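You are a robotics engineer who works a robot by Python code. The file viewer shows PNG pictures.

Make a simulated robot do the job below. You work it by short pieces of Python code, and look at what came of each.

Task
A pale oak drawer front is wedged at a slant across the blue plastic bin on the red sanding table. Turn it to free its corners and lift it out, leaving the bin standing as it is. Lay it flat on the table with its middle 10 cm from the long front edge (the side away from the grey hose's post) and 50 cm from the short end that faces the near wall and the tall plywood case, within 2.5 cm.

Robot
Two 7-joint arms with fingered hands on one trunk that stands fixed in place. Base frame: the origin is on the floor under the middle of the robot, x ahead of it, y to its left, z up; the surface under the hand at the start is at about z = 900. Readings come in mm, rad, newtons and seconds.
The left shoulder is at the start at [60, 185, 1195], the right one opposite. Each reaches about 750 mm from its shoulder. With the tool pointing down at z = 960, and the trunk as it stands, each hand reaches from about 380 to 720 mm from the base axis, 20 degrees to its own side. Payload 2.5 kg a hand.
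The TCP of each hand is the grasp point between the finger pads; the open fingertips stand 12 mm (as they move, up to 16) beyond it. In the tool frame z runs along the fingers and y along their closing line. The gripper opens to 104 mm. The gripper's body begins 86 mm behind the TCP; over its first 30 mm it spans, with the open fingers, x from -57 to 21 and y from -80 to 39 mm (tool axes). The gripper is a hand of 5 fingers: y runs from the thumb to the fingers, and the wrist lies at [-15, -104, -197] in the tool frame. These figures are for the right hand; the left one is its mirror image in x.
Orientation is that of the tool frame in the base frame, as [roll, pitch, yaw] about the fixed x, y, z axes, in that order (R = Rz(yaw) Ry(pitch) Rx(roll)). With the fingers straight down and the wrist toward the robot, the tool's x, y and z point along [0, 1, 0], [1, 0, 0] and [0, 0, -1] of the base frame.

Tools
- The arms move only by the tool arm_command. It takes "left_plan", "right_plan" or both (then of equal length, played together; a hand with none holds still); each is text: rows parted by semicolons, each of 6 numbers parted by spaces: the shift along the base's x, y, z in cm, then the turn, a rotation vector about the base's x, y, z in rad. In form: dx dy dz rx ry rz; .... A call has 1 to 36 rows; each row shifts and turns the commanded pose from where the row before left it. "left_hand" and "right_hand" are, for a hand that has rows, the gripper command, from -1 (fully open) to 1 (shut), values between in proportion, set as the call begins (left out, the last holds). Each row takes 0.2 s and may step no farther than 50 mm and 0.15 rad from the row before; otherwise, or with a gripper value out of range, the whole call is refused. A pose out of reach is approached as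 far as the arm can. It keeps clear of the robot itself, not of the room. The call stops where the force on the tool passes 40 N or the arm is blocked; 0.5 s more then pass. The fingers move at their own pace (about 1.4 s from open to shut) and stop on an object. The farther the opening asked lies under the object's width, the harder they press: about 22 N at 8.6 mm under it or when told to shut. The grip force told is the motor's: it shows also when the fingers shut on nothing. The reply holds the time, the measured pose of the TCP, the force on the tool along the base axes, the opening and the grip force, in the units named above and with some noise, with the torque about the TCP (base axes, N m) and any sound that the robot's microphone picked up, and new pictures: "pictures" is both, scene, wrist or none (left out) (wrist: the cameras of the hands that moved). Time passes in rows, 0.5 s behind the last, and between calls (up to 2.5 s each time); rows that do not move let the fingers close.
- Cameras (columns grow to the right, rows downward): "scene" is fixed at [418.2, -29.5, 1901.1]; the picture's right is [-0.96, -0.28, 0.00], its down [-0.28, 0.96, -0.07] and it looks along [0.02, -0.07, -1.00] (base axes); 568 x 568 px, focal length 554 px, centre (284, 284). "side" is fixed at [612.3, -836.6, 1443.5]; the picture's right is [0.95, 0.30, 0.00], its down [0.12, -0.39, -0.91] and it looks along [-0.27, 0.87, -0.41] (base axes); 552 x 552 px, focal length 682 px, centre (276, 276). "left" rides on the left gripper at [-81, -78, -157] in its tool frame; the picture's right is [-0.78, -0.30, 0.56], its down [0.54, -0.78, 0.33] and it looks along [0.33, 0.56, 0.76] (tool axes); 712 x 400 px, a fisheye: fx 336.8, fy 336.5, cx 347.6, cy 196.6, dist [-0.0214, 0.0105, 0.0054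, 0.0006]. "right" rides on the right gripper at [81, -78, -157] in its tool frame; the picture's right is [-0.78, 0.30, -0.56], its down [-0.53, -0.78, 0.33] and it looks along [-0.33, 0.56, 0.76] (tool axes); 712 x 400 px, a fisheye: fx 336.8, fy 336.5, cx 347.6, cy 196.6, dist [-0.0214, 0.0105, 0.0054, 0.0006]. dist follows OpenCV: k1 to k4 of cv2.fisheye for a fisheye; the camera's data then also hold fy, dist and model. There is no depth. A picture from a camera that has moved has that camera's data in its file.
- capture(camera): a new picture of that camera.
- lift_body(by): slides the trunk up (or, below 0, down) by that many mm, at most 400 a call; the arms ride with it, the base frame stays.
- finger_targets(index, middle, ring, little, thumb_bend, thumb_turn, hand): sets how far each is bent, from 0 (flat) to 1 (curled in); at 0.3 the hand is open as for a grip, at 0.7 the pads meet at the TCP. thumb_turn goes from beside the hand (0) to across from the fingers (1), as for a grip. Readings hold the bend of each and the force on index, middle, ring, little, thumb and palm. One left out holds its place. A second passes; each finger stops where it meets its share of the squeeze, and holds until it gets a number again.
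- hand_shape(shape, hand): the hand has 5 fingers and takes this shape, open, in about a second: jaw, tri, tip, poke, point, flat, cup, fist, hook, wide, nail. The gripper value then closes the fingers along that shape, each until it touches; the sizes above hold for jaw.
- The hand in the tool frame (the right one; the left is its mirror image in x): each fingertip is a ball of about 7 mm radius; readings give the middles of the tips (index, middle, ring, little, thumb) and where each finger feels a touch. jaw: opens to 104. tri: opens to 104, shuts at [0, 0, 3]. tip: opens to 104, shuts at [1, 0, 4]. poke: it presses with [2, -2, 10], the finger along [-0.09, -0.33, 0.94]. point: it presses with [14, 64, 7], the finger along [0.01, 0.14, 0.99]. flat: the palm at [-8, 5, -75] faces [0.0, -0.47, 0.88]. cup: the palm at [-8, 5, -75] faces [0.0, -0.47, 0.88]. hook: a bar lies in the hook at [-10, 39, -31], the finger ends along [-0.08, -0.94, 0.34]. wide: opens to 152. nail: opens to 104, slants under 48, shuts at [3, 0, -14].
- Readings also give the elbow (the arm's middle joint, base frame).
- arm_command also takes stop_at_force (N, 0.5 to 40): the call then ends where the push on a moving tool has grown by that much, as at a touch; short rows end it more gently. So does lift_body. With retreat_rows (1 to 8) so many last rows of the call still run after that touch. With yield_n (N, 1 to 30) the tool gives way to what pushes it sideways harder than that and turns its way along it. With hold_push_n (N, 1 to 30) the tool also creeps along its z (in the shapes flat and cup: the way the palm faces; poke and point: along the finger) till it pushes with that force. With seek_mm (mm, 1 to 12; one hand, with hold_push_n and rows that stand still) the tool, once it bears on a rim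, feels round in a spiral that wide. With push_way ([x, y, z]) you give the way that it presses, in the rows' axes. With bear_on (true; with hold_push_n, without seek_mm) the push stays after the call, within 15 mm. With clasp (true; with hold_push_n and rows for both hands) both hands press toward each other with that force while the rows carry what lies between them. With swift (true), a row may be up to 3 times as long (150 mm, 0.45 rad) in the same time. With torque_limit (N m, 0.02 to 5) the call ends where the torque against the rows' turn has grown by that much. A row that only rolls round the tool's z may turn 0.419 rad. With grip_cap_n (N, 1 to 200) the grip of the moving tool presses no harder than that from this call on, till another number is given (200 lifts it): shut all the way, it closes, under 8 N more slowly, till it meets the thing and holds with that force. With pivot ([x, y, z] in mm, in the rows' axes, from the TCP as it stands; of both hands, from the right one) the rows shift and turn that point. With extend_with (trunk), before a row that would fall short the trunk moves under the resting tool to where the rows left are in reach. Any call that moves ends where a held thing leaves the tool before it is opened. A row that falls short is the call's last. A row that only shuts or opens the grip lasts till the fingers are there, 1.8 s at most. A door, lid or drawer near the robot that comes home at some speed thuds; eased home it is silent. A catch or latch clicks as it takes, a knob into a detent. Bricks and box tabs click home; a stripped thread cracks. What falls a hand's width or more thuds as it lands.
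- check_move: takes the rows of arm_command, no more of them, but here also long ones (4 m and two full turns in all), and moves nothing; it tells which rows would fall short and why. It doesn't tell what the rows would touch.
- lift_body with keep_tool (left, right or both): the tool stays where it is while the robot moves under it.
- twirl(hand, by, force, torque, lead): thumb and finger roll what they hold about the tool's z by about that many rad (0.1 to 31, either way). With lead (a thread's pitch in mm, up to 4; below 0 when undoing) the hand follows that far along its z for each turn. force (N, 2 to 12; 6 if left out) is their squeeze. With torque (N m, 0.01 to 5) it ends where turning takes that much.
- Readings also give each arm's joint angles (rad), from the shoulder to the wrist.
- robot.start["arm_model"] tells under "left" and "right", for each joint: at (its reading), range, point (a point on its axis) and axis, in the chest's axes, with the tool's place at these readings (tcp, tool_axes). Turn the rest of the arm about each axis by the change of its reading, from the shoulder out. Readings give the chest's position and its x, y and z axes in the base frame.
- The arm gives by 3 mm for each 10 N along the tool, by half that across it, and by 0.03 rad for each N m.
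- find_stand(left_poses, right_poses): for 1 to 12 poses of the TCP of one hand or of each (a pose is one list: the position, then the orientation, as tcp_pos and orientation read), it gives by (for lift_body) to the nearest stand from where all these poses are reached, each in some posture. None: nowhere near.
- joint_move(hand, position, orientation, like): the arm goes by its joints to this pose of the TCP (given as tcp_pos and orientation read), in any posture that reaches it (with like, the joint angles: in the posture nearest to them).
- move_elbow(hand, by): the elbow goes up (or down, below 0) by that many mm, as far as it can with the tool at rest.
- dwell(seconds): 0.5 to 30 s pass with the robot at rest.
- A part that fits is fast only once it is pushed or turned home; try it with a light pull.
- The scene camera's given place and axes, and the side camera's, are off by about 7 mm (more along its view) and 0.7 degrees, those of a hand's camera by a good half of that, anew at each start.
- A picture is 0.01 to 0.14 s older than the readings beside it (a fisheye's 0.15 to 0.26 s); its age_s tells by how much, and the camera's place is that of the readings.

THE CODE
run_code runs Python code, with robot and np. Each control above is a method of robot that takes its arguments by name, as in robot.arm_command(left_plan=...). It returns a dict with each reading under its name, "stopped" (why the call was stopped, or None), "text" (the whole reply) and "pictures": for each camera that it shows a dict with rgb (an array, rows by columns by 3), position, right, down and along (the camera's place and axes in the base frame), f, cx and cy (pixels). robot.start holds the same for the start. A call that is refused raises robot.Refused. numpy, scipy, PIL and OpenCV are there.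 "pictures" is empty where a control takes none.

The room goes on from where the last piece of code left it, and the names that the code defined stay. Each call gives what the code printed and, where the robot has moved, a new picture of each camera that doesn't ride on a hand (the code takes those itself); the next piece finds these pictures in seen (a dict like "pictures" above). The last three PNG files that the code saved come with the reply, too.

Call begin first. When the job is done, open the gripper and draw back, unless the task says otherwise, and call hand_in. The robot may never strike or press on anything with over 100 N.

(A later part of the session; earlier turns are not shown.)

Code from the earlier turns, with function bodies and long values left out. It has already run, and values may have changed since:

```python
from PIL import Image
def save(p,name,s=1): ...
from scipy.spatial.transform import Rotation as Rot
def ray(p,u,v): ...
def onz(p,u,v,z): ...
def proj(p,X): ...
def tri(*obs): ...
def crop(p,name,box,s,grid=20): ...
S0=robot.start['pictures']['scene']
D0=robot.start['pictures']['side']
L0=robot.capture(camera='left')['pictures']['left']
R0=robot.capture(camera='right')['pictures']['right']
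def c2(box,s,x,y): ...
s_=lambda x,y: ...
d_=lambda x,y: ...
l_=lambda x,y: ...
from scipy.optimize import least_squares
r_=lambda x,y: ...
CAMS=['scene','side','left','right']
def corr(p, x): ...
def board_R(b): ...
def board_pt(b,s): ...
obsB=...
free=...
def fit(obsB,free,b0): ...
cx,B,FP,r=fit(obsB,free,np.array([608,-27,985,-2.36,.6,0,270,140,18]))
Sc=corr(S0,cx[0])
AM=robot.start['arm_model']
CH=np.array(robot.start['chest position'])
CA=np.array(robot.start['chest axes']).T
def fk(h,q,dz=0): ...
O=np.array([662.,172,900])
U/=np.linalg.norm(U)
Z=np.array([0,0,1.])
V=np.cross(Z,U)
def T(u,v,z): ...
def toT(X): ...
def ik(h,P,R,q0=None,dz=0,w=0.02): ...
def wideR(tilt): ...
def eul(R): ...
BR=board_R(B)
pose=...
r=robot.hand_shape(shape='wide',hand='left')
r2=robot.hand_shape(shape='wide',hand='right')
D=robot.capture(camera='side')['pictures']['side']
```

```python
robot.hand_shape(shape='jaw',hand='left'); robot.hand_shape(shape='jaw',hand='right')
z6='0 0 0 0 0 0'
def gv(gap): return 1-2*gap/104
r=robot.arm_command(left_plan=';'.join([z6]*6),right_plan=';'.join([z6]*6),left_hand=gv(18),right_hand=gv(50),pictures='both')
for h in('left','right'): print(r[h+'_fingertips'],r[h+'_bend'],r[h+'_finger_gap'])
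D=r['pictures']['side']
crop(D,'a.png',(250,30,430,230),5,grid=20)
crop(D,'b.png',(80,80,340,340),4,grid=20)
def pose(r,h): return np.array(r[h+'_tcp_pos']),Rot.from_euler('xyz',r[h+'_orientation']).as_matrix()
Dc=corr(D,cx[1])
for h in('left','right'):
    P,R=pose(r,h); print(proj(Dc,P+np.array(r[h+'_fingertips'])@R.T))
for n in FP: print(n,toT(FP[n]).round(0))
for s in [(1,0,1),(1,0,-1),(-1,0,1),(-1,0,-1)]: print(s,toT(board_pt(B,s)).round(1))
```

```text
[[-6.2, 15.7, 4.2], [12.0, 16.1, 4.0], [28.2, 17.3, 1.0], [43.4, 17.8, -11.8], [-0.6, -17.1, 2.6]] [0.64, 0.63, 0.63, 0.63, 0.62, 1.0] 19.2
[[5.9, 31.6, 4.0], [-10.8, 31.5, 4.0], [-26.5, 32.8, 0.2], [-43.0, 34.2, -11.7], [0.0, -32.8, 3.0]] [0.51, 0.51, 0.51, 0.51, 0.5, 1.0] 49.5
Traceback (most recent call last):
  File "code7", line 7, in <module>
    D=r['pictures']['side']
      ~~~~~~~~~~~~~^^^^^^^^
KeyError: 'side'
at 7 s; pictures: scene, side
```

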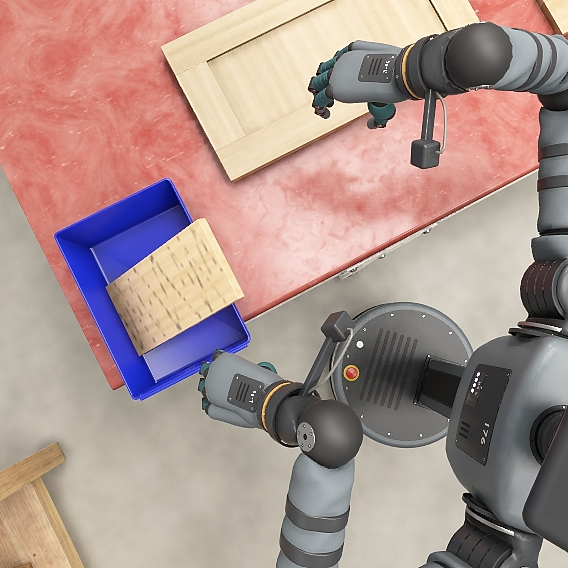

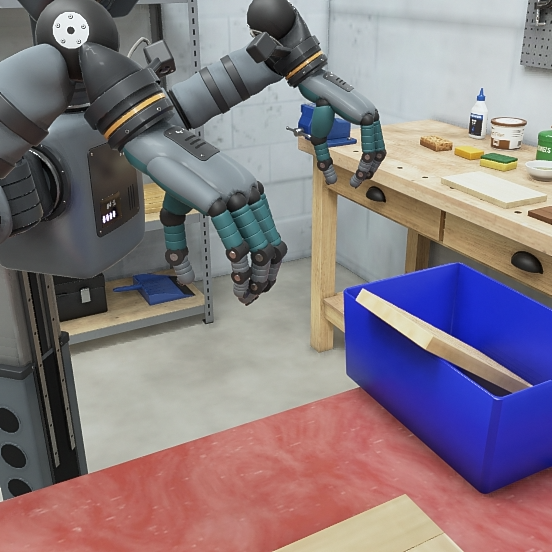

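```python
print(r['pictures'].keys())
D=seen['side']
crop(D,'a.png',(280,70,410,210),7,grid=20)
def pose(r,h): return np.array(r[h+'_tcp_pos']),Rot.from_euler('xyz',r[h+'_orientation']).as_matrix()
Dc=corr(D,cx[1])
for h in('left','right'):
    P,R=pose(r,h); print(proj(Dc,P+np.array(r[h+'_fingertips'])@R.T))
for n in FP: print(n,toT(FP[n]).round(0))
for s in [(1,0,1),(1,0,-1),(-1,0,1),(-1,0,-1)]: print(s,toT(board_pt(B,s)).round(1))
P,R=pose(r,'left')
def ontool(p,u,v,P,R,x):
    o,d=ray(p,u,v);o=R.T@(o-P);d=R.T@d;return o+d*(x-o[0])/d[0]
for n,(u,v,x) in dict(ttip=(331,179,0),tip=(324,165,0),tmp=(318,137,0),tcmc=(326,101,0),itip=(357,181,-6),idip=(366,169,-6),ipip=(371,156,-6),imcp=(368,119,-6)).items(): print(n,ontool(Dc,u,v,P,R,x).round(0))
save(r['pictures']['left'],'b.png',1.5)
```

```text
dict_keys(['scene', 'right', 'left'])
[[357.221 181.85 ]
 [360.045 177.981]
 [363.194 172.686]
 [366.001 160.735]
 [333.91  177.545]]
[[260.987 283.029]
 [254.765 290.963]
 [250.116 294.903]
 [244.758 290.454]
 [190.308 276.007]]
rimNB [ 272.  258. 1033.]
rimFB [  68.  260. 1033.]
rimFF [  65.  -34. 1034.]
rimNF [ 270.  -36. 1033.]
flFB [ 82. 248. 908.]
flFF [ 78. -25. 907.]
botNB [263. 252. 897.]
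botNF [264. -30. 899.]
(1, 0, 1) [ 284.6   98.  1066.9]
(1, 0, -1) [ 294.8   97.9 1052.4]
(-1, 0, 1) [ 75.2  99.4 918.9]
(-1, 0, -1) [ 85.4  99.3 904.4]
ttip [  0. -21.   5.]
tip [  0. -31. -13.]
tmp [  0. -40. -51.]
tcmc [  0. -31. -98.]
itip [-6. 15.  3.]
idip [ -6.  26. -14.]
ipip [ -6.  32. -32.]
imcp [ -6.  26. -79.]
at 7 s; pictures: a.png, b.png
```

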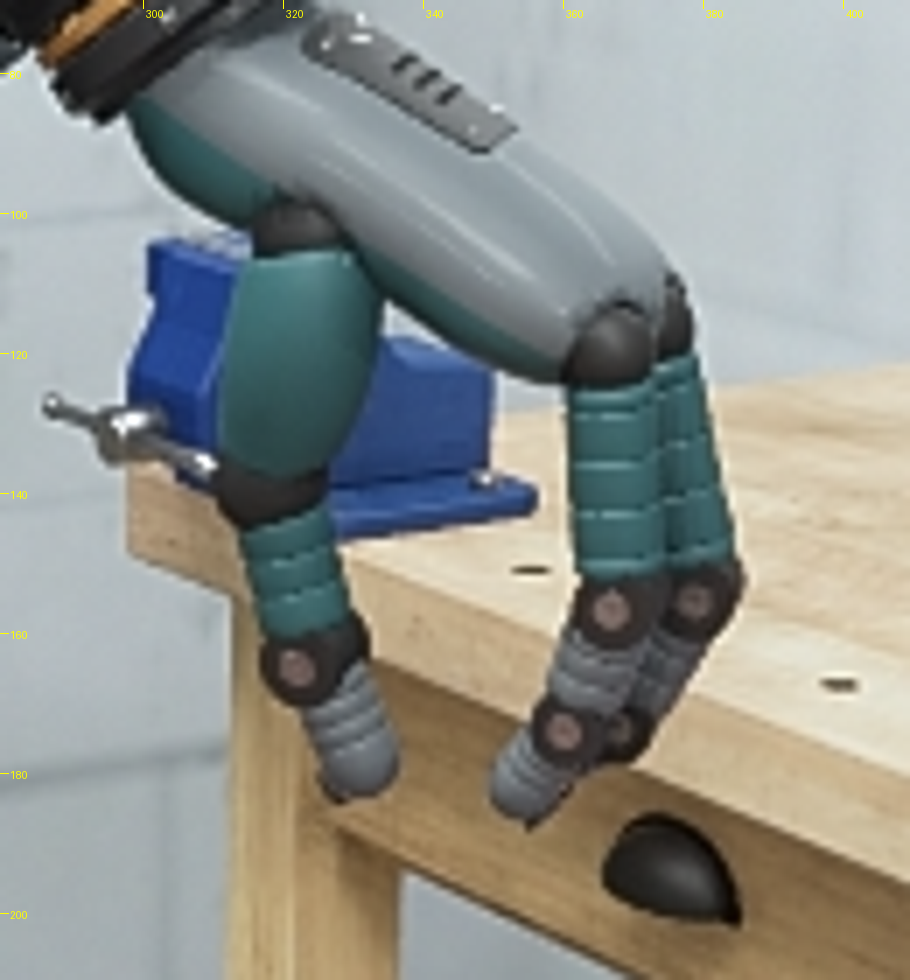

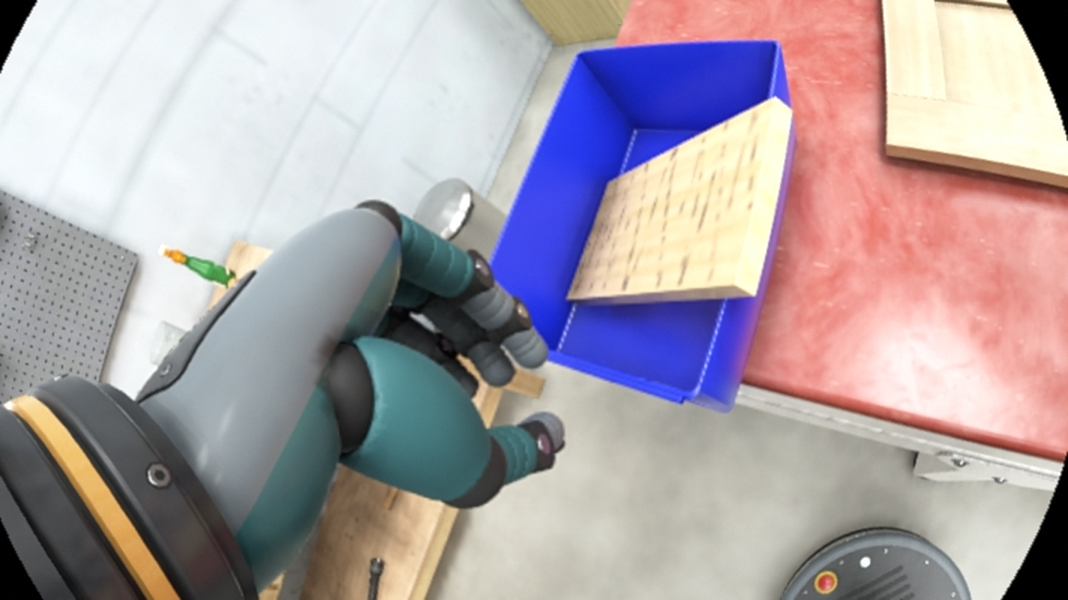

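```python
def pinchR(a):
    a=np.radians(a); z=-(U*np.cos(a)+Z*np.sin(a)); y=-U*np.sin(a)+Z*np.cos(a); return np.stack([np.cross(y,z),y,z],1)
path=[(330,1090,40,0),(277,1051,40,0),(235,1100,55,0),(190,1135,70,0),(200,1160,80,50),(220,1300,80,100),(380,1300,85,100),(380,1145,85,0),(500,1110,65,0),(580,1030,50,0),(612,922,50,0),(612,922,65,0),(620,920,80,0),(660,930,80,0)]
q=np.array(r['right_joint angles'])
for u,z,a,dz in path:
    q,e=ik('right',T(u,97,z),pinchR(a),q,dz=dz)
    _,_,pts=fk('right',q,dz)
    print((u,z,a),round(e,1),q.round(2),'elbow',toT(pts[3]).round(0),'wrist',toT(pts[5]).round(0))
print(toT(onz(Sc,537,0,920)),toT(onz(Sc,557,33,920)))
print('door',[toT(onz(Sc,u,v,918)).round(0) for u,v in [(231.5,180),(161,46),(368,116),(478,17)]])
save(r['pictures']['right'],'b.png',1.5)
```

```text
(330, 1090, 40) 0.0 [ 1.49  1.31 -1.7   1.99 -2.29 -0.16 -2.54] elbow [ 796.   70. 1185.] wrist [ 548.  112. 1137.]
(277, 1051, 40) 0.0 [ 1.15  1.08 -1.4   1.83 -2.23 -0.1  -2.73] elbow [ 746.   82. 1139.] wrist [ 495.  112. 1098.]
(235, 1100, 55) 2.0 [ 1.85  0.87 -1.92  1.72 -1.57  0.15 -2.98] elbow [ 686.   93. 1240.] wrist [ 434.  109. 1201.]
(190, 1135, 70) 14.6 [ 1.78  0.6  -1.57  1.42 -1.57  0.71 -2.98] elbow [ 613.   85. 1243.] wrist [ 360.   93. 1281.]
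(200, 1160, 80) 19.5 [ 1.77  0.54 -1.57  1.37 -1.57  0.88 -2.98] elbow [ 597.   80. 1293.] wrist [ 344.   88. 1331.]
(220, 1300, 80) 25.7 [ 1.84  0.54 -1.34  1.33 -1.57  1.14 -2.98] elbow [ 601.   77. 1364.] wrist [ 367.   82. 1468.]
(380, 1300, 85) 19.8 [ 1.56  0.86 -0.79  1.73 -1.57  1.61 -2.98] elbow [ 685.   97. 1308.] wrist [ 502.   91. 1486.]
(380, 1145, 85) 19.2 [ 1.51  0.99 -0.95  1.86 -1.57  1.4  -2.98] elbow [ 717.   94. 1196.] wrist [ 500.   90. 1333.]
(500, 1110, 65) 58.5 [-0.24  1.32  0.73  2.37 -1.57  1.08 -2.98] elbow [ 865.   14. 1137.] wrist [ 645.   49. 1264.]
(580, 1030, 50) 112.3 [-1.13  0.99  0.9   2.49 -2.16  0.32 -2.98] elbow [ 927.  -91. 1126.] wrist [ 695.   18. 1122.]
(612, 922, 50) 35.2 [-1.13  1.36  0.28  1.49 -2.84 -1.15 -2.45] elbow [ 893.  -13. 1156.] wrist [820. 136. 961.]
(612, 922, 65) 68.1 [-1.13  1.53  0.22  1.44 -2.84 -1.09 -2.36] elbow [ 867.   19. 1175.] wrist [799. 166. 977.]
(620, 920, 80) 0.0 [-0.32  2.22 -0.85  2.02 -2.27 -0.68 -2.72] elbow [ 794.   27. 1335.] wrist [ 757.  112. 1096.]
(660, 930, 80) 0.0 [-0.28  2.26 -1.02  1.98 -2.31 -0.84 -2.73] elbow [ 795.   20. 1345.] wrist [ 797.  112. 1106.]
[1034.166  279.239  920.   ] [1035.938  205.886  920.   ]
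door [array([367., 238., 918.]), array([367., 524., 918.]), array([646., 229., 918.]), array([920., 302., 918.])]
at 7 s; pictures: b.png
```

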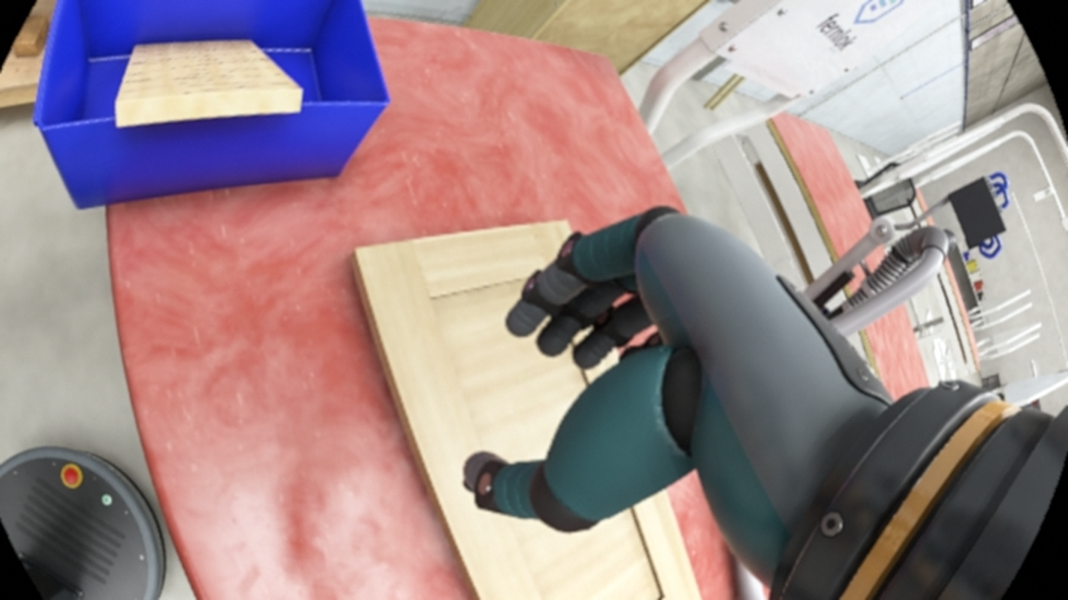

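```python
import time
_pre={}
for h in AM:
    m=AM[h]; A=np.array(m['axis']);A/=np.linalg.norm(A,axis=1)[:,None]
    Ks=[np.array([[0,-a[2],a[1]],[a[2],0,-a[0]],[-a[1],a[0],0]]) for a in A]
    _pre[h]=(A,np.array(m['point']),Ks,[K@K for K in Ks],np.array(m['at']),np.array(m['tcp']),np.array(m['tool_axes']).T,np.array(m['range']))
I3=np.eye(3)
def fkj(h,q,dz=0):
    A,Pn,Ks,K2,at,tcp,ta,_=_pre[h]; R=CA.copy(); t=CH+[0,0,dz]; pts=np.zeros((7,3));ax=np.zeros((7,3))
    for i in range(7):
        pts[i]=R@Pn[i]+t; ax[i]=R@A[i]; d=q[i]-at[i]
        R=R@(I3+np.sin(d)*Ks[i]+(1-np.cos(d))*K2[i]); t=pts[i]-R@Pn[i]
    P=R@tcp+t
    J=np.vstack([np.cross(ax,P-pts).T,200*ax.T])
    return P,R@ta,pts,J
def ik2(h,P,R,q,dz=0,it=60):
    lo,hi=_pre[h][7].T; q=np.array(q,float)
    for k in range(it):
        p,r_,pts,J=fkj(h,q,dz)
        e=np.concatenate([P-p,200*Rot.from_matrix(R@r_.T).as_rotvec()])
        n=np.linalg.norm(e)
        if n<.3: break
        dq=J.T@np.linalg.solve(J@J.T+(25+n*2)*np.eye(6),e); s=np.abs(dq).max()
        q=np.clip(q+dq*min(1,.5/s),lo+.03,hi-.03)
    return q,n,pts
rng=np.random.default_rng(0)
def allsol(h,P,R,dz,N=40):
    lo,hi=_pre[h][7].T; out=[]
    for k in range(N):
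        q,e,pts=ik2(h,P,R,rng.uniform(lo,hi),dz)
        if e<.5: out.append((np.minimum(q-lo,hi-q).min(),q,pts))
    return sorted(out,key=lambda a:-a[0])
t0=time.time()
for u,z,a,dz in [(277,1051,40,0),(190,1135,70,0),(220,1300,80,100),(380,1145,85,0),(500,1110,65,0),(580,1030,55,0),(612,922,50,0),(612,922,65,0),(612,922,50,100),(612,922,65,100)]:
    s=allsol('right',T(u,97,z),pinchR(a),dz)
    print((u,z,a,dz),len(s))
    for m,q,pts in s[:4]: print('    ',round(m,2),q.round(2),toT(pts[3]).round(0))
print(time.time()-t0)
```

```text
(277, 1051, 40, 0) 25
     0.69 [ 1.35  1.08 -1.65  1.83  1.29  0.19  0.11] [ 742.   87. 1162.]
     0.69 [ 1.31  1.09 -1.6   1.83  1.25  0.17  0.14] [ 743.   87. 1157.]
     0.69 [ 0.98  1.06 -1.17  1.83 -0.26  0.07  1.52] [ 748.   76. 1118.]
     0.69 [ 0.87  1.03 -1.03  1.83 -0.94  0.1   2.16] [ 748.   72. 1103.]
(190, 1135, 70, 0) 9
     0.75 [ 1.28  0.34 -0.63  1.32  1.12 -1.26 -0.14] [ 557.   61. 1135.]
     0.74 [ 1.27  0.34 -0.63  1.32  1.11 -1.26 -0.14] [ 556.   60. 1134.]
     0.67 [ 1.97  0.55 -1.9   1.32  2.05 -0.56 -0.15] [ 608.   73. 1282.]
     0.47 [ 1.15  0.07 -0.2   1.32  0.75 -1.51 -0.33] [ 509.   17. 1103.]
(220, 1300, 80, 100) 8
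     0.86 [ 1.89  0.48 -1.42  1.12  1.79 -1.15 -0.1 ] [ 588.   69. 1376.]
     0.71 [ 1.74  0.44 -1.12  1.12  1.55 -1.29 -0.09] [ 574.   71. 1346.]
     0.54 [ 1.59  0.34 -0.78  1.12  1.28 -1.47 -0.11] [ 550.   64. 1315.]
     0.47 [ 1.55  0.29 -0.65  1.12  1.17 -1.54 -0.14] [ 539.   59. 1304.]
(380, 1145, 85, 0) 14
     0.73 [ 1.7   1.04 -1.22  1.77  1.75 -1.27 -0.01] [ 731.   91. 1222.]
     0.57 [ 1.44  0.96 -0.86  1.77  1.61 -1.44  0.01] [ 711.   95. 1187.]
     0.42 [-0.73  2.14  0.98  1.77  2.12 -0.91 -0.16] [ 751.   62. 1307.]
     0.39 [ 1.27  0.84 -0.58  1.77  1.48 -1.61  0.01] [ 685.   94. 1155.]
(500, 1110, 65, 0) 27
     0.38 [ 0.49  2.07 -0.61  2.13 -0.14  0.55  1.85] [ 879.  -32. 1308.]
     0.38 [ 0.51  2.06 -0.62  2.13 -0.17  0.55  1.87] [ 881.  -32. 1305.]
     0.38 [ 1.45  1.8  -1.27  2.13  2.28 -0.76 -0.67] [ 897.  -15. 1206.]
     0.38 [-0.76  1.32  1.1   2.13  2.05 -0.95 -0.5 ] [ 886.   -5. 1153.]
(580, 1030, 55, 0) 30
     0.47 [ 0.94  2.06 -1.47  2.04  0.16  0.77  1.12] [ 915.  -61. 1261.]
     0.47 [ 1.59  2.09 -1.83  2.04 -0.36  0.8   1.58] [ 933.  -84. 1187.]
     0.47 [ 0.97  2.06 -1.48  2.04  0.14  0.76  1.14] [ 917.  -62. 1258.]
     0.47 [ 1.37  2.07 -1.71  2.04 -0.18  0.77  1.43] [ 930.  -77. 1214.]
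(612, 922, 50, 0) 24
     0.78 [ 0.32  1.79 -1.43  1.73  0.66  1.08  0.41] [ 875.    9. 1233.]
     0.75 [-0.09  1.82 -1.12  1.73  0.78  1.15  0.32] [ 857.   24. 1243.]
     0.74 [-0.13  1.83 -1.09  1.73  0.79  1.16  0.31] [ 855.   25. 1244.]
     0.73 [-0.22  1.84 -1.03  1.73  0.82  1.18  0.29] [ 850.   29. 1246.]
(612, 922, 65, 0) 25
     0.61 [ 0.67  1.91 -1.53  1.91  0.27  0.7   0.79] [ 894.  -19. 1250.]
     0.61 [ 0.08  1.96 -1.14  1.91  0.64  0.8   0.5 ] [ 859.    9. 1280.]
     0.61 [ 0.5   1.91 -1.41  1.91  0.38  0.72  0.7 ] [ 885.  -12. 1259.]
     0.54 [-0.61  0.65  0.83  1.91  1.88 -1.31 -1.19] [ 878. -125. 1019.]
(612, 922, 50, 100) 23
     0.88 [-0.11  1.43 -1.04  1.38  0.57  1.12  0.37] [ 863.   16. 1239.]
     0.83 [-0.33  1.4  -0.78  1.38  0.51  1.1   0.41] [ 869.    9. 1235.]
     0.68 [-0.47  1.37 -0.58  1.38  0.43  1.08  0.46] [ 874.    2. 1230.]
     0.58 [-0.42  0.48  0.66  1.38 -1.14  1.43  1.39] [ 831. -134. 1075.]
(612, 922, 65, 100) 24
     0.88 [ 0.08  1.6  -1.19  1.63  0.54  0.76  0.43] [ 864.   23. 1285.]
     0.88 [ 0.37  1.6  -1.47  1.63  0.52  0.76  0.45] [ 865.   22. 1284.]
     0.88 [-0.22  1.61 -0.9   1.64  0.56  0.77  0.42] [ 862.   25. 1286.]
     0.81 [ 0.67  1.6  -1.75  1.63  0.5   0.76  0.46] [ 866.   21. 1283.]
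9.055684566497803
at 7 s; pictures: none, as the robot has not moved
```

```python
last={'r':r}
CMD={'left':(np.array([438.7,37.4,1185.2]),Rot.from_euler('xyz',[-3.139,.001,1.574]).as_matrix()),'right':pose(r,'right')}
def rows_to(P0,R0,targets,step=25,rstep=.1):
    rows=[]
    for P1,R1 in targets:
        d=P1-P0; rv=Rot.from_matrix(R1@R0.T).as_rotvec()
        n=max(1,int(np.ceil(max(np.linalg.norm(d)/step,np.linalg.norm(rv)/rstep)-1e-6)))
        rows+=[np.concatenate([d/10/n,rv/n])]*n; P0,R0=P1,R1
    return rows
def txt(rows): return ';'.join(' '.join('%.5f'%v for v in r_) for r_ in rows)
def show(r,h):
    P,R=pose(r,h); z=R[:,2]
    F=np.array(r[h+'_contact_force']);Tq=np.array(r[h+'_wrist_torque'])
    print('t',r['time_s'],'stop',r['stopped'],h,'T',toT(P).round(1),'alpha',round(np.degrees(np.arctan2(-z[2],-z@U)),1),'F(uvz)',np.array([F@U,F@V,F[2]]).round(1),'Tq',np.array([Tq@U,Tq@V,Tq[2]]).round(2),'gap',r[h+'_finger_gap'],'grip',r[h+'_finger_force'],r[h+'_finger forces'])
    print('   q',r[h+'_joint angles'],'elbow',toT(r[h+'_elbow']).round(0),'chest z',r['chest position'][2])
def go(h,targets,step=25,rstep=.1,hold=0,grip=None,**kw):
    P0,R0=pose(last['r'],h)
    rows=rows_to(P0,R0,targets,step,rstep)+[np.zeros(6)]*hold
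    a={h+'_plan':txt(rows)}
    if grip is not None: a[h+'_hand']=grip
    r=robot.arm_command(**a,**kw); last['r']=r; show(r,h)
    extra=[l for l in r['text'].split('\n') if not l.startswith(('left_','right_','time_s','trunk travel','chest '))]
    if extra: print('   ',extra)
    return r
Pl,Rl=pose(r,'left')
r=go('left',[(np.array([390,230,1200.]),Rl)],pictures='wrist')
save(r['pictures']['left'],'b.png',1.5)
Pw,Rw=T(440,97,1200),pinchR(70)
qw,e,pts=ik2('right',Pw,Rw,[1.6,1.3,-1.3,1.9,1.7,-.9,0]);print(qw,e)
q0=np.array(r['right_joint angles'])
for s in np.linspace(0,1,11):
    P,R,pts,_=fkj('right',q0+(qw-q0)*s); print(toT(P).round(0),toT(P+R@[81,-78,-157]).round(0),toT(pts[3]).round(0))
```

```text
t 9.2 stop None left T [ 149.9 -232.9 1200.1] alpha 90.1 F(uvz) [0.8 0.4 0.2] Tq [ 0.01 -0.01  0.01] gap 19.2 grip 0.0 [0.0, 0.1, 0.0, 0.0, 0.0, 0.0]
   q [2.105, 1.173, -1.326, 2.046, 1.597, -1.716, 0.869] elbow [ 173. -531. 1261.] chest z 1194.3
    ["left joints allow a turn about the tool's z of: [2.094, -2.094]"]
[ 1.75   1.381 -1.157  1.926  1.986 -1.121 -0.154] 0.0005817796581896121
[ 536.  168. 1196.] [ 534.   56. 1352.] [ 805.   64. 1220.]
[ 466.   94. 1226.] [ 532.   44. 1400.] [ 807.   63. 1220.]
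[ 429.   25. 1295.] [ 544.   59. 1447.] [ 808.   63. 1219.]
[ 424.   -7. 1387.] [ 559.  103. 1471.] [ 809.   62. 1219.]
[ 435.   15. 1473.] [ 566.  156. 1459.] [ 810.   62. 1218.]
[ 447.   81. 1520.] [ 561.  194. 1412.] [ 811.   61. 1218.]
[ 446.  163. 1509.] [ 549.  196. 1349.] [ 812.   61. 1217.]
[ 434.  222. 1446.] [ 540.  159. 1297.] [ 813.   60. 1217.]
[ 419.  230. 1351.] [ 541.  101. 1275.] [ 814.   59. 1216.]
[ 417.  183. 1260.] [ 552.   48. 1287.] [ 815.   59. 1216.]
[ 440.   97. 1200.] [ 567.   16. 1321.] [ 816.   58. 1215.]
at 9 s; pictures: scene, side, b.png
```

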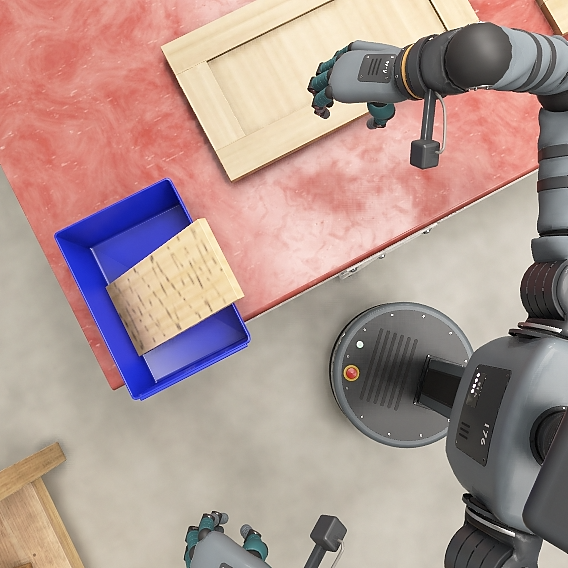

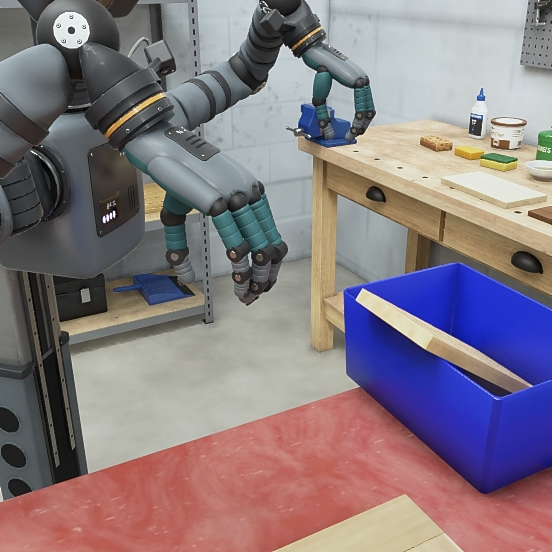

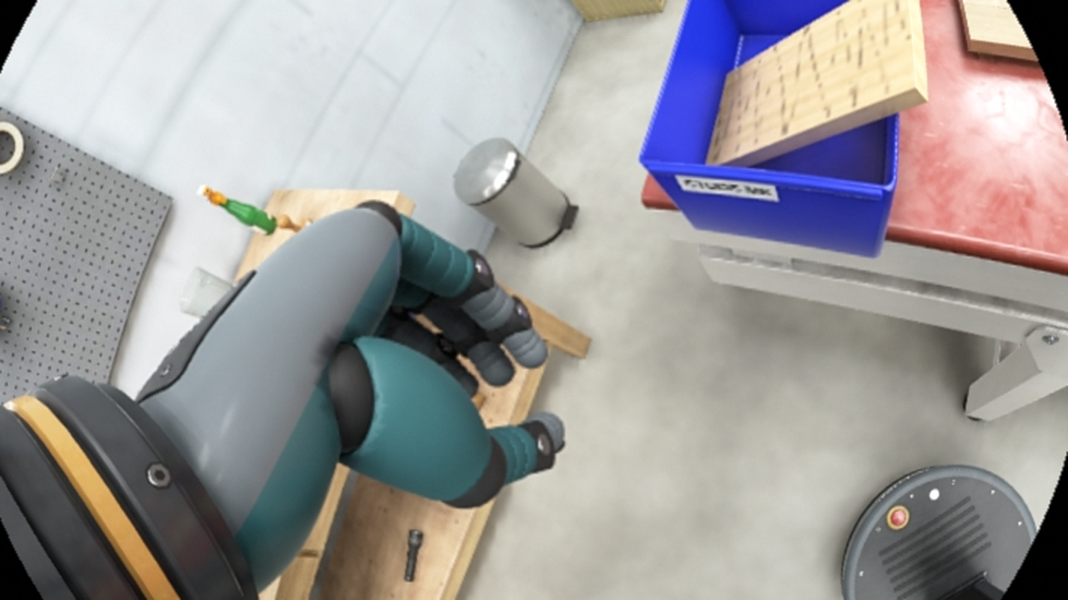

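```python
L1=r['pictures']['left']
Rl2=Rot.from_rotvec([0,0,-.6]).as_matrix()@Rot.from_rotvec([0,-.3,0]).as_matrix()@Rl
Pl2=np.array([390,230,1180.])
print(ik2('left',Pl2,Rl2,r['left_joint angles'])[:2])
r=go('left',[(Pl2,Rl2)],pictures='wrist'); L2=r['pictures']['left']
save(L2,'b.png',1.5)
# pose with straight wrist
q0=np.array(r['right_joint angles'])
for a in (25,30,35,40,45):
    q,e,pts=ik2('right',T(380,97,1170),pinchR(a),q0); print(a,q.round(2),round(e,1))
```

```text
(array([ 1.895,  1.54 , -1.287,  2.12 ,  1.86 , -1.133,  0.075]), np.float64(0.0005204381021756267))
t 11.6 stop None left T [ 150.6 -234.8 1179.1] alpha 86.4 F(uvz) [-0.2  0.6 -0.5] Tq [-0.03  0.01  0.03] gap 19.2 grip 0.0 [0.0, 0.0, 0.1, 0.0, 0.0, 0.1]
   q [1.899, 1.553, -1.279, 2.14, 1.857, -1.134, 0.086] elbow [ 209. -613. 1210.] chest z 1193.6
    ["left joints allow a turn about the tool's z of: [2.967, -2.967]"]
25 [ 1.35  1.53 -1.49  2.09 -2.23 -0.39 -2.55] 0.1
30 [ 1.41  1.53 -1.47  2.1  -2.51 -0.28 -2.24] 0.1
35 [ 2.14  1.52 -2.15  2.1  -2.83 -0.22 -1.82] 8.9
40 [ 0.41  0.82  0.17  2.09 -1.57  0.96 -2.97] 96.3
45 [ 0.49  0.91  0.08  2.07 -1.57  0.98 -2.97] 81.3
at 12 s; pictures: scene, side, b.png
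```

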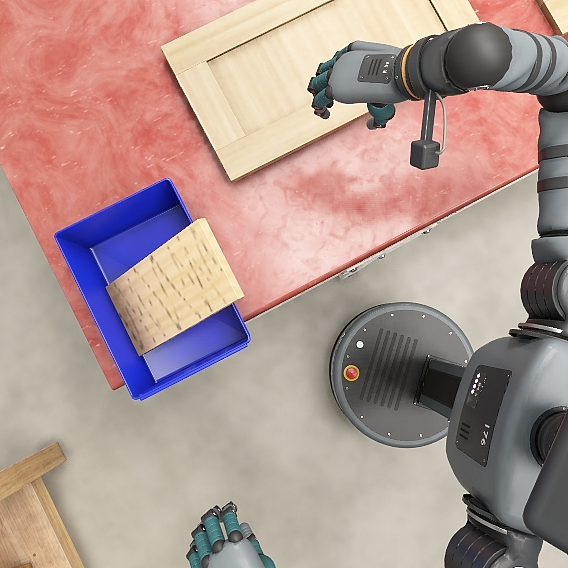

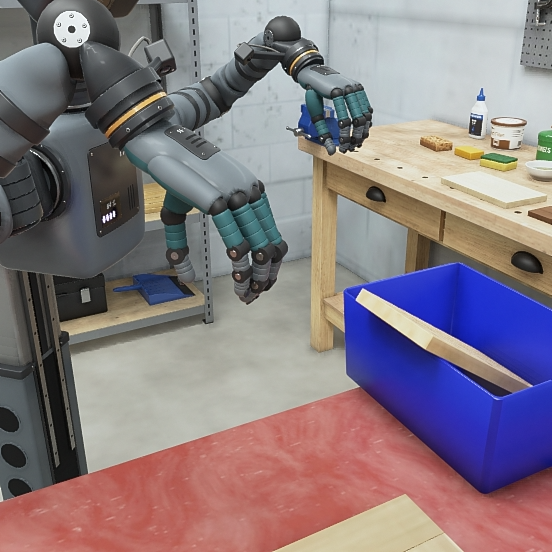

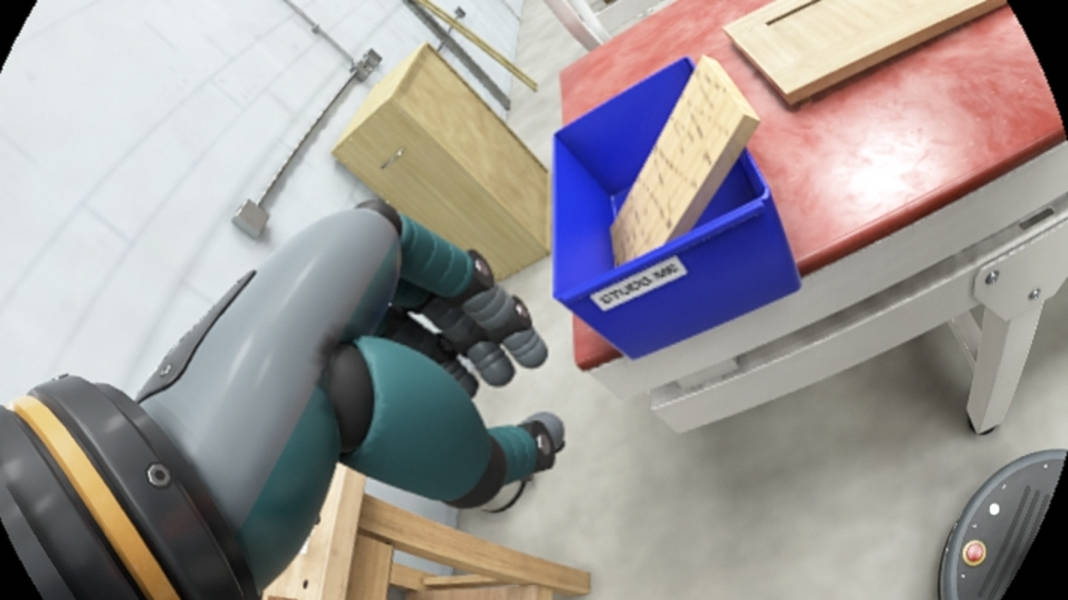

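```python
qa=np.array([1.65,1.35,-1.40,1.9,-1.64,0.1,-2.65]); qb=np.array([1.65,1.35,-1.40,1.9,1.5,-0.2,0.0])
for A_,B_ in((q0,qa),(qa,qb)):
  for s in np.linspace(0,1,7):
    P,R,pts,_=fkj('right',A_+(B_-A_)*s); print(toT(P).round(0),toT(P+R@[81,-78,-157]).round(0),toT(pts[3]).round(0))
def jm(h,P,R,like=None):
    kw={} if like is None else dict(like=[float(v) for v in like])
    r=robot.joint_move(hand=h,position=[float(v) for v in P],orientation=[float(v) for v in eul(R)],**kw); last['r']=r; show(r,h); return r
P,R,_,_=fkj('right',qa); r=jm('right',P,R,qa)
```

```text
[ 536.  168. 1195.] [ 534.   56. 1353.] [ 805.   64. 1220.]
[ 487.  178. 1197.] [ 519.   59. 1346.] [ 805.   65. 1218.]
[ 443.  183. 1204.] [ 509.   61. 1339.] [ 805.   65. 1215.]
[ 406.  183. 1215.] [ 502.   62. 1331.] [ 805.   65. 1213.]
[ 377.  180. 1229.] [ 499.   62. 1321.] [ 805.   65. 1210.]
[ 357.  174. 1246.] [ 500.   61. 1310.] [ 806.   65. 1207.]
[ 347.  167. 1264.] [ 505.   60. 1298.] [ 807.   65. 1204.]
[ 347.  167. 1264.] [ 505.   60. 1298.] [ 807.   65. 1204.]
[ 350.  146. 1308.] [ 533.  116. 1363.] [ 807.   65. 1204.]
[ 363.  167. 1347.] [ 553.  202. 1349.] [ 807.   65. 1204.]
[ 376.  212. 1349.] [ 549.  244. 1270.] [ 807.   65. 1204.]
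[ 377.  243. 1310.] [ 525.  206. 1193.] [ 807.   65. 1204.]
[ 366.  233. 1260.] [ 502.  120. 1182.] [ 807.   65. 1204.]
[ 353.  186. 1234.] [ 498.   60. 1247.] [ 807.   65. 1204.]
t 15.2 stop None right T [ 347.1  167.7 1265.4] alpha 27.4 F(uvz) [ 0.7 -0.6  0. ] Tq [-0.01  0.03  0.02] gap 49.3 grip 0.1 [0.0, 0.0, 0.0, 0.0, 0.0, 0.0]
   q [2.356, 1.321, -2.222, 1.913, -1.456, -0.082, -2.723] elbow [ 813.   56. 1247.] chest z 1197.8
at 15 s; pictures: scene, side
```

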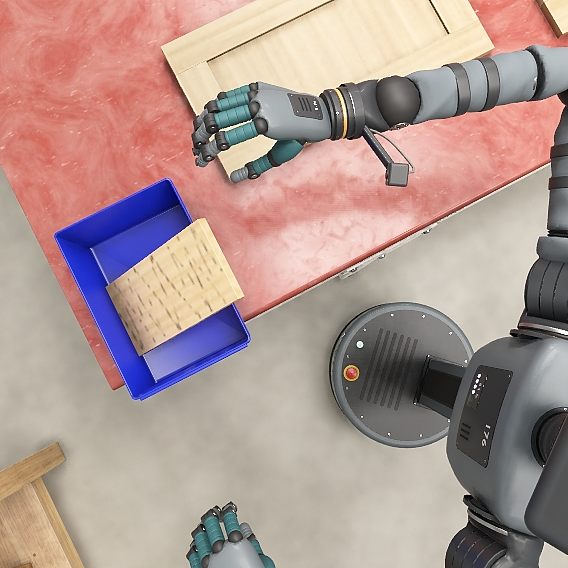

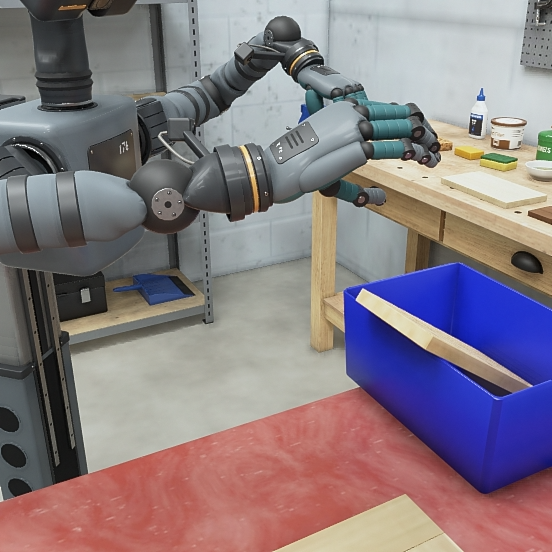

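```python
Pw,Rw=T(370,97,1190),pinchR(50)
qw,e,pts=ik2('right',Pw,Rw,[1.65,1.35,-1.40,1.9,1.7,-0.5,0.0]);print(qw,e)
r=jm('right',Pw,Rw,qw)
R1=robot.capture(camera='right')['pictures']['right']; save(R1,'a.png',1.5)
```

```text
[ 1.64   1.394 -1.337  2.021  1.996 -0.511 -0.276] 0.1578403894078086
t 20.1 stop None right T [ 369.7   97.8 1190.9] alpha 49.9 F(uvz) [-0.7  0.1 -1. ] Tq [-0.05  0.02  0.  ] gap 49.3 grip 0.0 [0.0, 0.0, 0.0, 0.1, 0.0, 0.1]
   q [1.663, 1.401, -1.349, 2.026, 2.005, -0.515, -0.278] elbow [ 822.   55. 1207.] chest z 1193.4
at 20 s; pictures: scene, side, a.png
```

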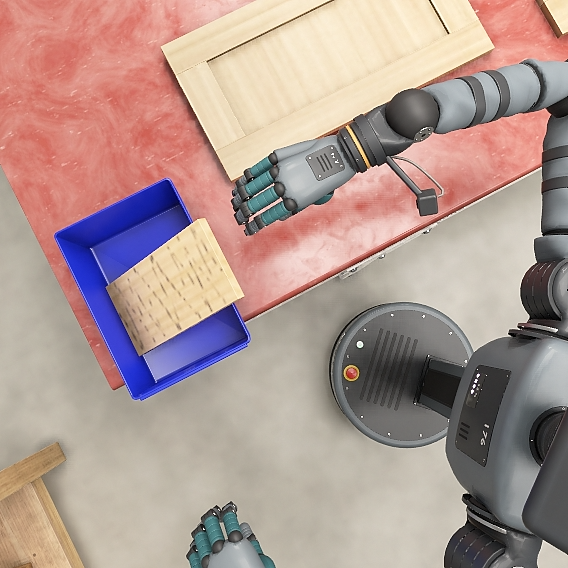

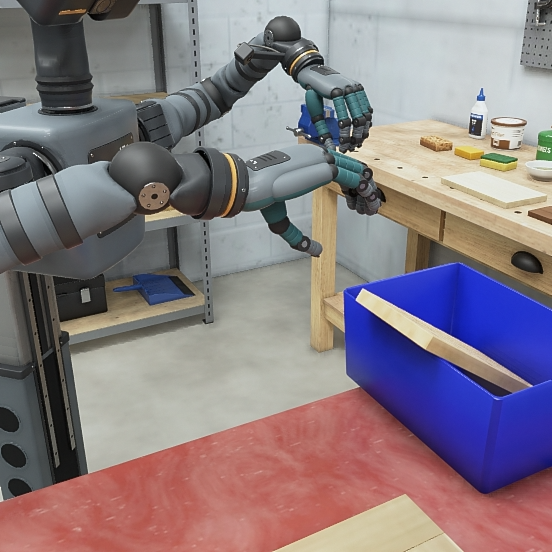

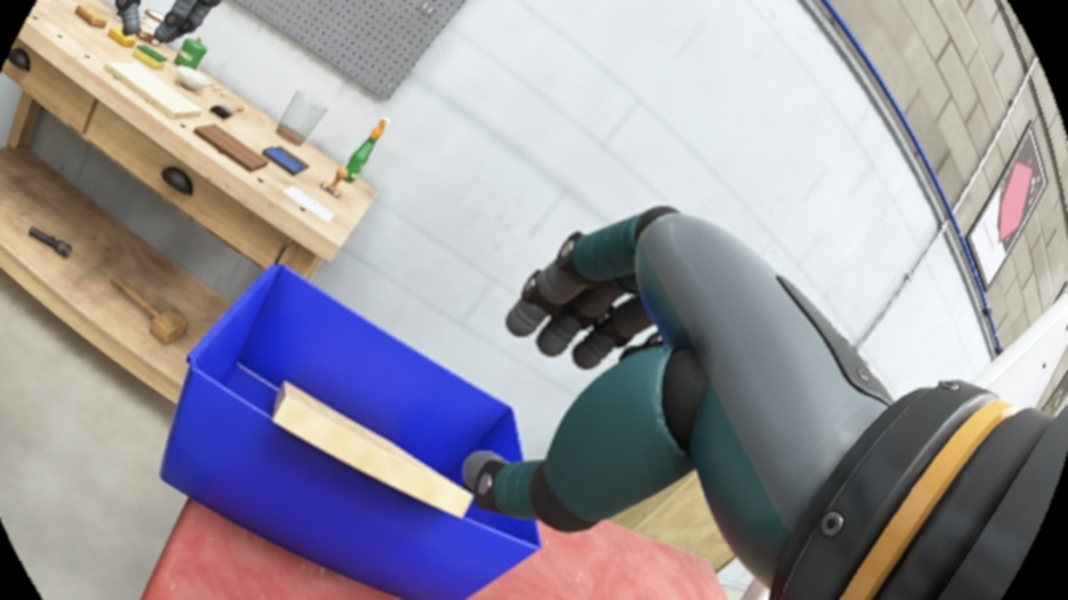

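```python
P0,R0_=pose(r,'right')
tg=[(T(u,97,z),pinchR(a)) for u,z,a,dz in path]
rows=rows_to(P0,R0_,tg,step=100,rstep=.4); print(len(rows))
print(robot.check_move(right_plan=txt(rows))['text'])
BR=board_R(B); E=board_pt(B,(1,0,0)); print(toT(E))
r=go('right',[(E+BR[:,0]*40-V*1,pinchR(40))],step=20,pictures='wrist')
R2=r['pictures']['right']; L3=robot.capture(camera='left')['pictures']['left']
from PIL import ImageDraw
def overlay(p,name,box,s,b=None,pts=(),cal=True):
    pc=corr(p,cx[CAMS.index(p['name'])]) if cal else p
    im=Image.fromarray(p['rgb'].astype(np.uint8)).crop(box); im=im.resize((int(im.width*s),int(im.height*s)),Image.BICUBIC); d=ImageDraw.Draw(im)
    f=lambda X:[((u-box[0]+.5)*s,(v-box[1]+.5)*s) for u,v in proj(pc,X)]
    if b is not None:
        for ax in range(3):
            for s1 in(-1,1):
                for s2 in(-1,1):
                    L=[]
                    for t in np.linspace(-1,1,12):
                        v=[s1,s2]; v.insert(ax,t); L.append(board_pt(b,v))
                    d.line(f(np.array(L)),fill=(0,255,0))
    for X in pts:
        x,y=f(X)[0]; d.ellipse([x-3,y-3,x+3,y+3],outline=(255,0,0))
    im.save(name)
def tips(r,h):
    P,R=pose(r,h); return P+np.array(r[h+'_fingertips'])@R.T
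for p,n in((R1,'right'),(R2,'right'),(L1,'left'),(L2,'left'),(L3,'left')): p['name']=n
overlay(R2,'a.png',(100,80,460,400),3,B,list(tips(r,'right'))+list(FP.values()))
overlay(L3,'b.png',(340,0,640,260),3.5,B,list(tips(r,'right'))+list(FP.values()))
```

```text
21
every row is in reach
right fingertips at the last pose, as now bent (base frame): [[282.0, -336.0, 931.0], [294.0, -348.0, 931.0], [306.0, -360.0, 935.0], [316.0, -372.0, 947.0], [241.0, -386.0, 920.0]]
[ 289.693   97.97  1059.639]
t 22.2 stop None right T [ 323.    96.6 1082.7] alpha 40.2 F(uvz) [-0.2 -0.6  0.5] Tq [0.   0.01 0.  ] gap 49.3 grip 0.1 [0.0, 0.0, 0.0, 0.0, 0.1, 0.0]
   q [0.857, 1.244, -0.976, 1.991, 2.395, -0.115, -1.059] elbow [ 794.   63. 1136.] chest z 1193.4
    ["right joints allow a turn about the tool's z of: [0.0, -3.142]"]
at 22 s; pictures: scene, side, a.png, b.png
```

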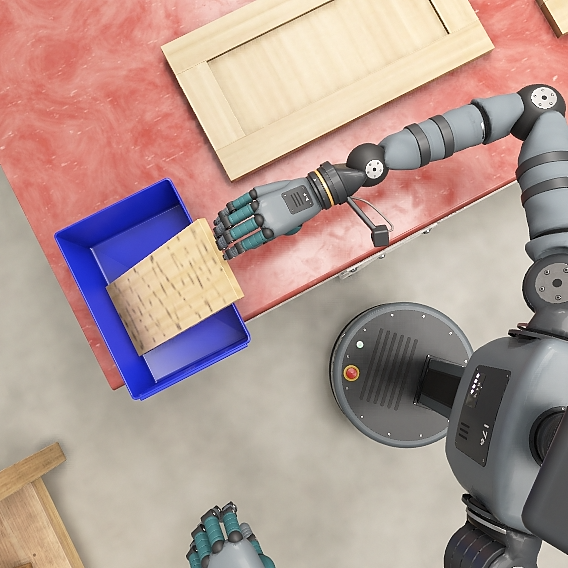

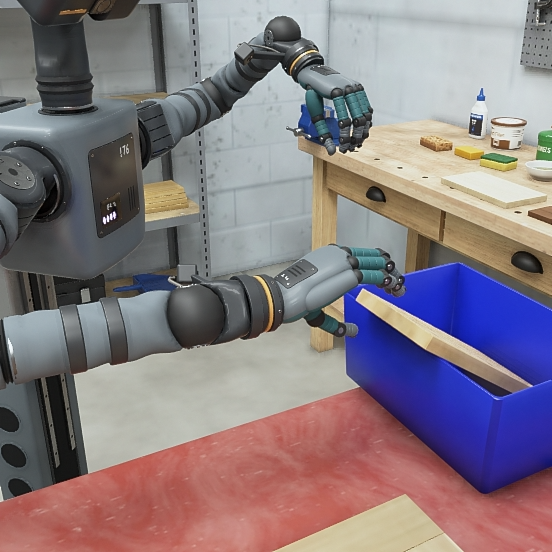

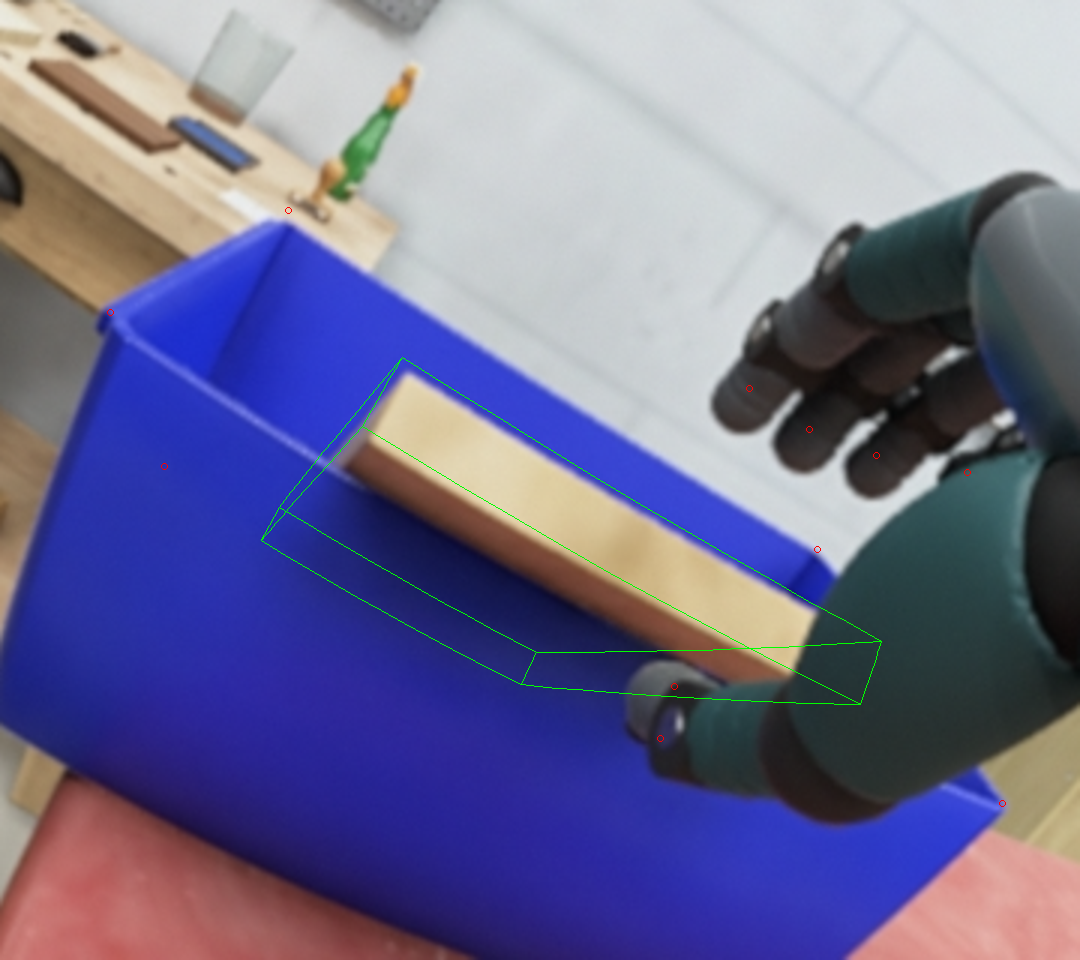

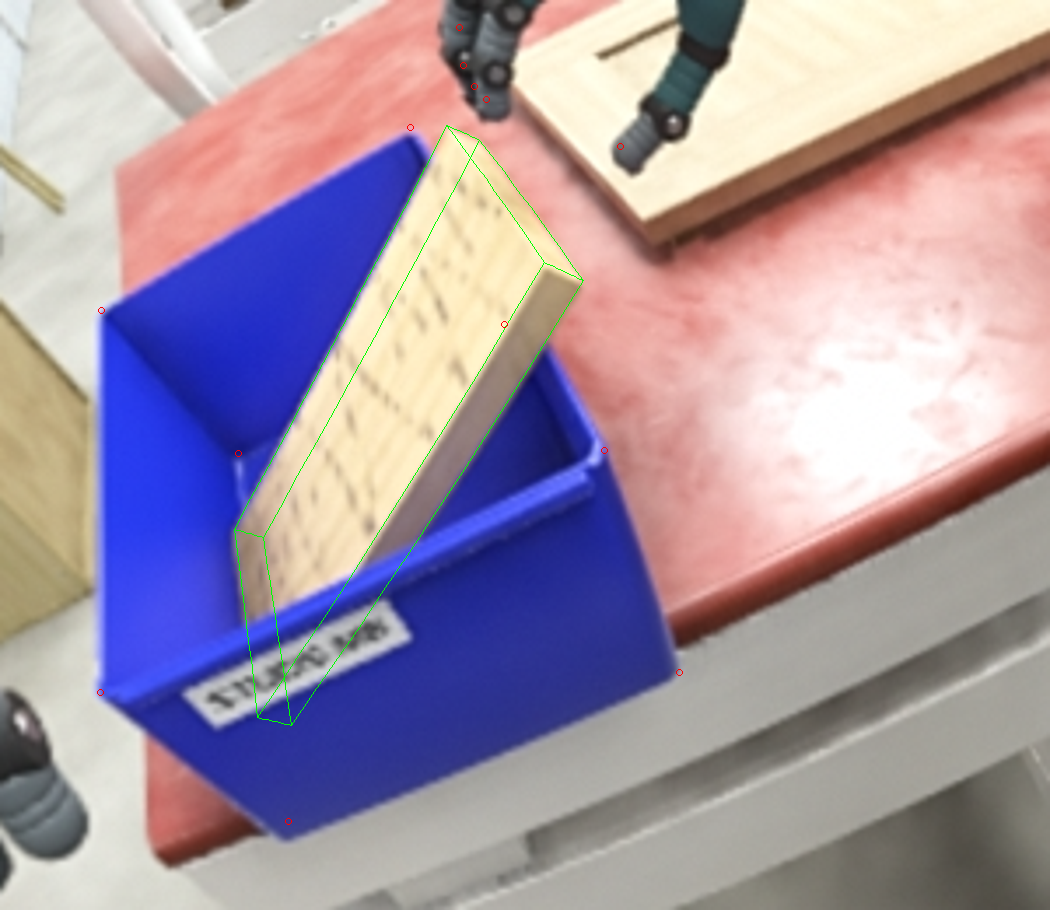

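```python
r=go('right',[(E-BR[:,0]*17-V*1,pinchR(38))],step=8,hold=2,stop_at_force=3,pictures='wrist')
R3=r['pictures']['right']; L3=robot.capture(camera='left')['pictures']['left']; R3['name']='right';L3['name']='left'
print(np.array([toT(x) for x in tips(r,'right')]).round(1))
overlay(R3,'a.png',(100,80,460,400),3,B,list(tips(r,'right'))+list(FP.values()))
overlay(L3,'b.png',(420,0,580,160),6,B,list(tips(r,'right'))+list(FP.values()))
D=robot.capture(camera='side')['pictures']['side'];D['name']='side'
overlay(D,'c.png',(320,250,480,400),6,None,list(tips(r,'right'))+list(FP.values()))
```

```text
t 25.1 stop None right T [ 276.4   96.6 1049. ] alpha 38.2 F(uvz) [ 0.2 -0.6 -1.3] Tq [0.   0.   0.01] gap 49.3 grip 0.0 [0.1, 0.1, 0.0, 0.0, 0.0, 0.1]
   q [0.773, 1.011, -0.929, 1.827, 2.323, -0.127, -1.145] elbow [ 752.   64. 1092.] chest z 1193.4
    ["right joints allow a turn about the tool's z of: [0.698, -2.967]"]
[[ 253.8   90.5 1071.4]
 [ 253.7  107.2 1071.2]
 [ 255.8  123.  1074.6]
 [ 264.1  139.5 1083. ]
 [ 294.3   96.6 1021.4]]
at 25 s; pictures: scene, side, a.png, b.png, c.png
```

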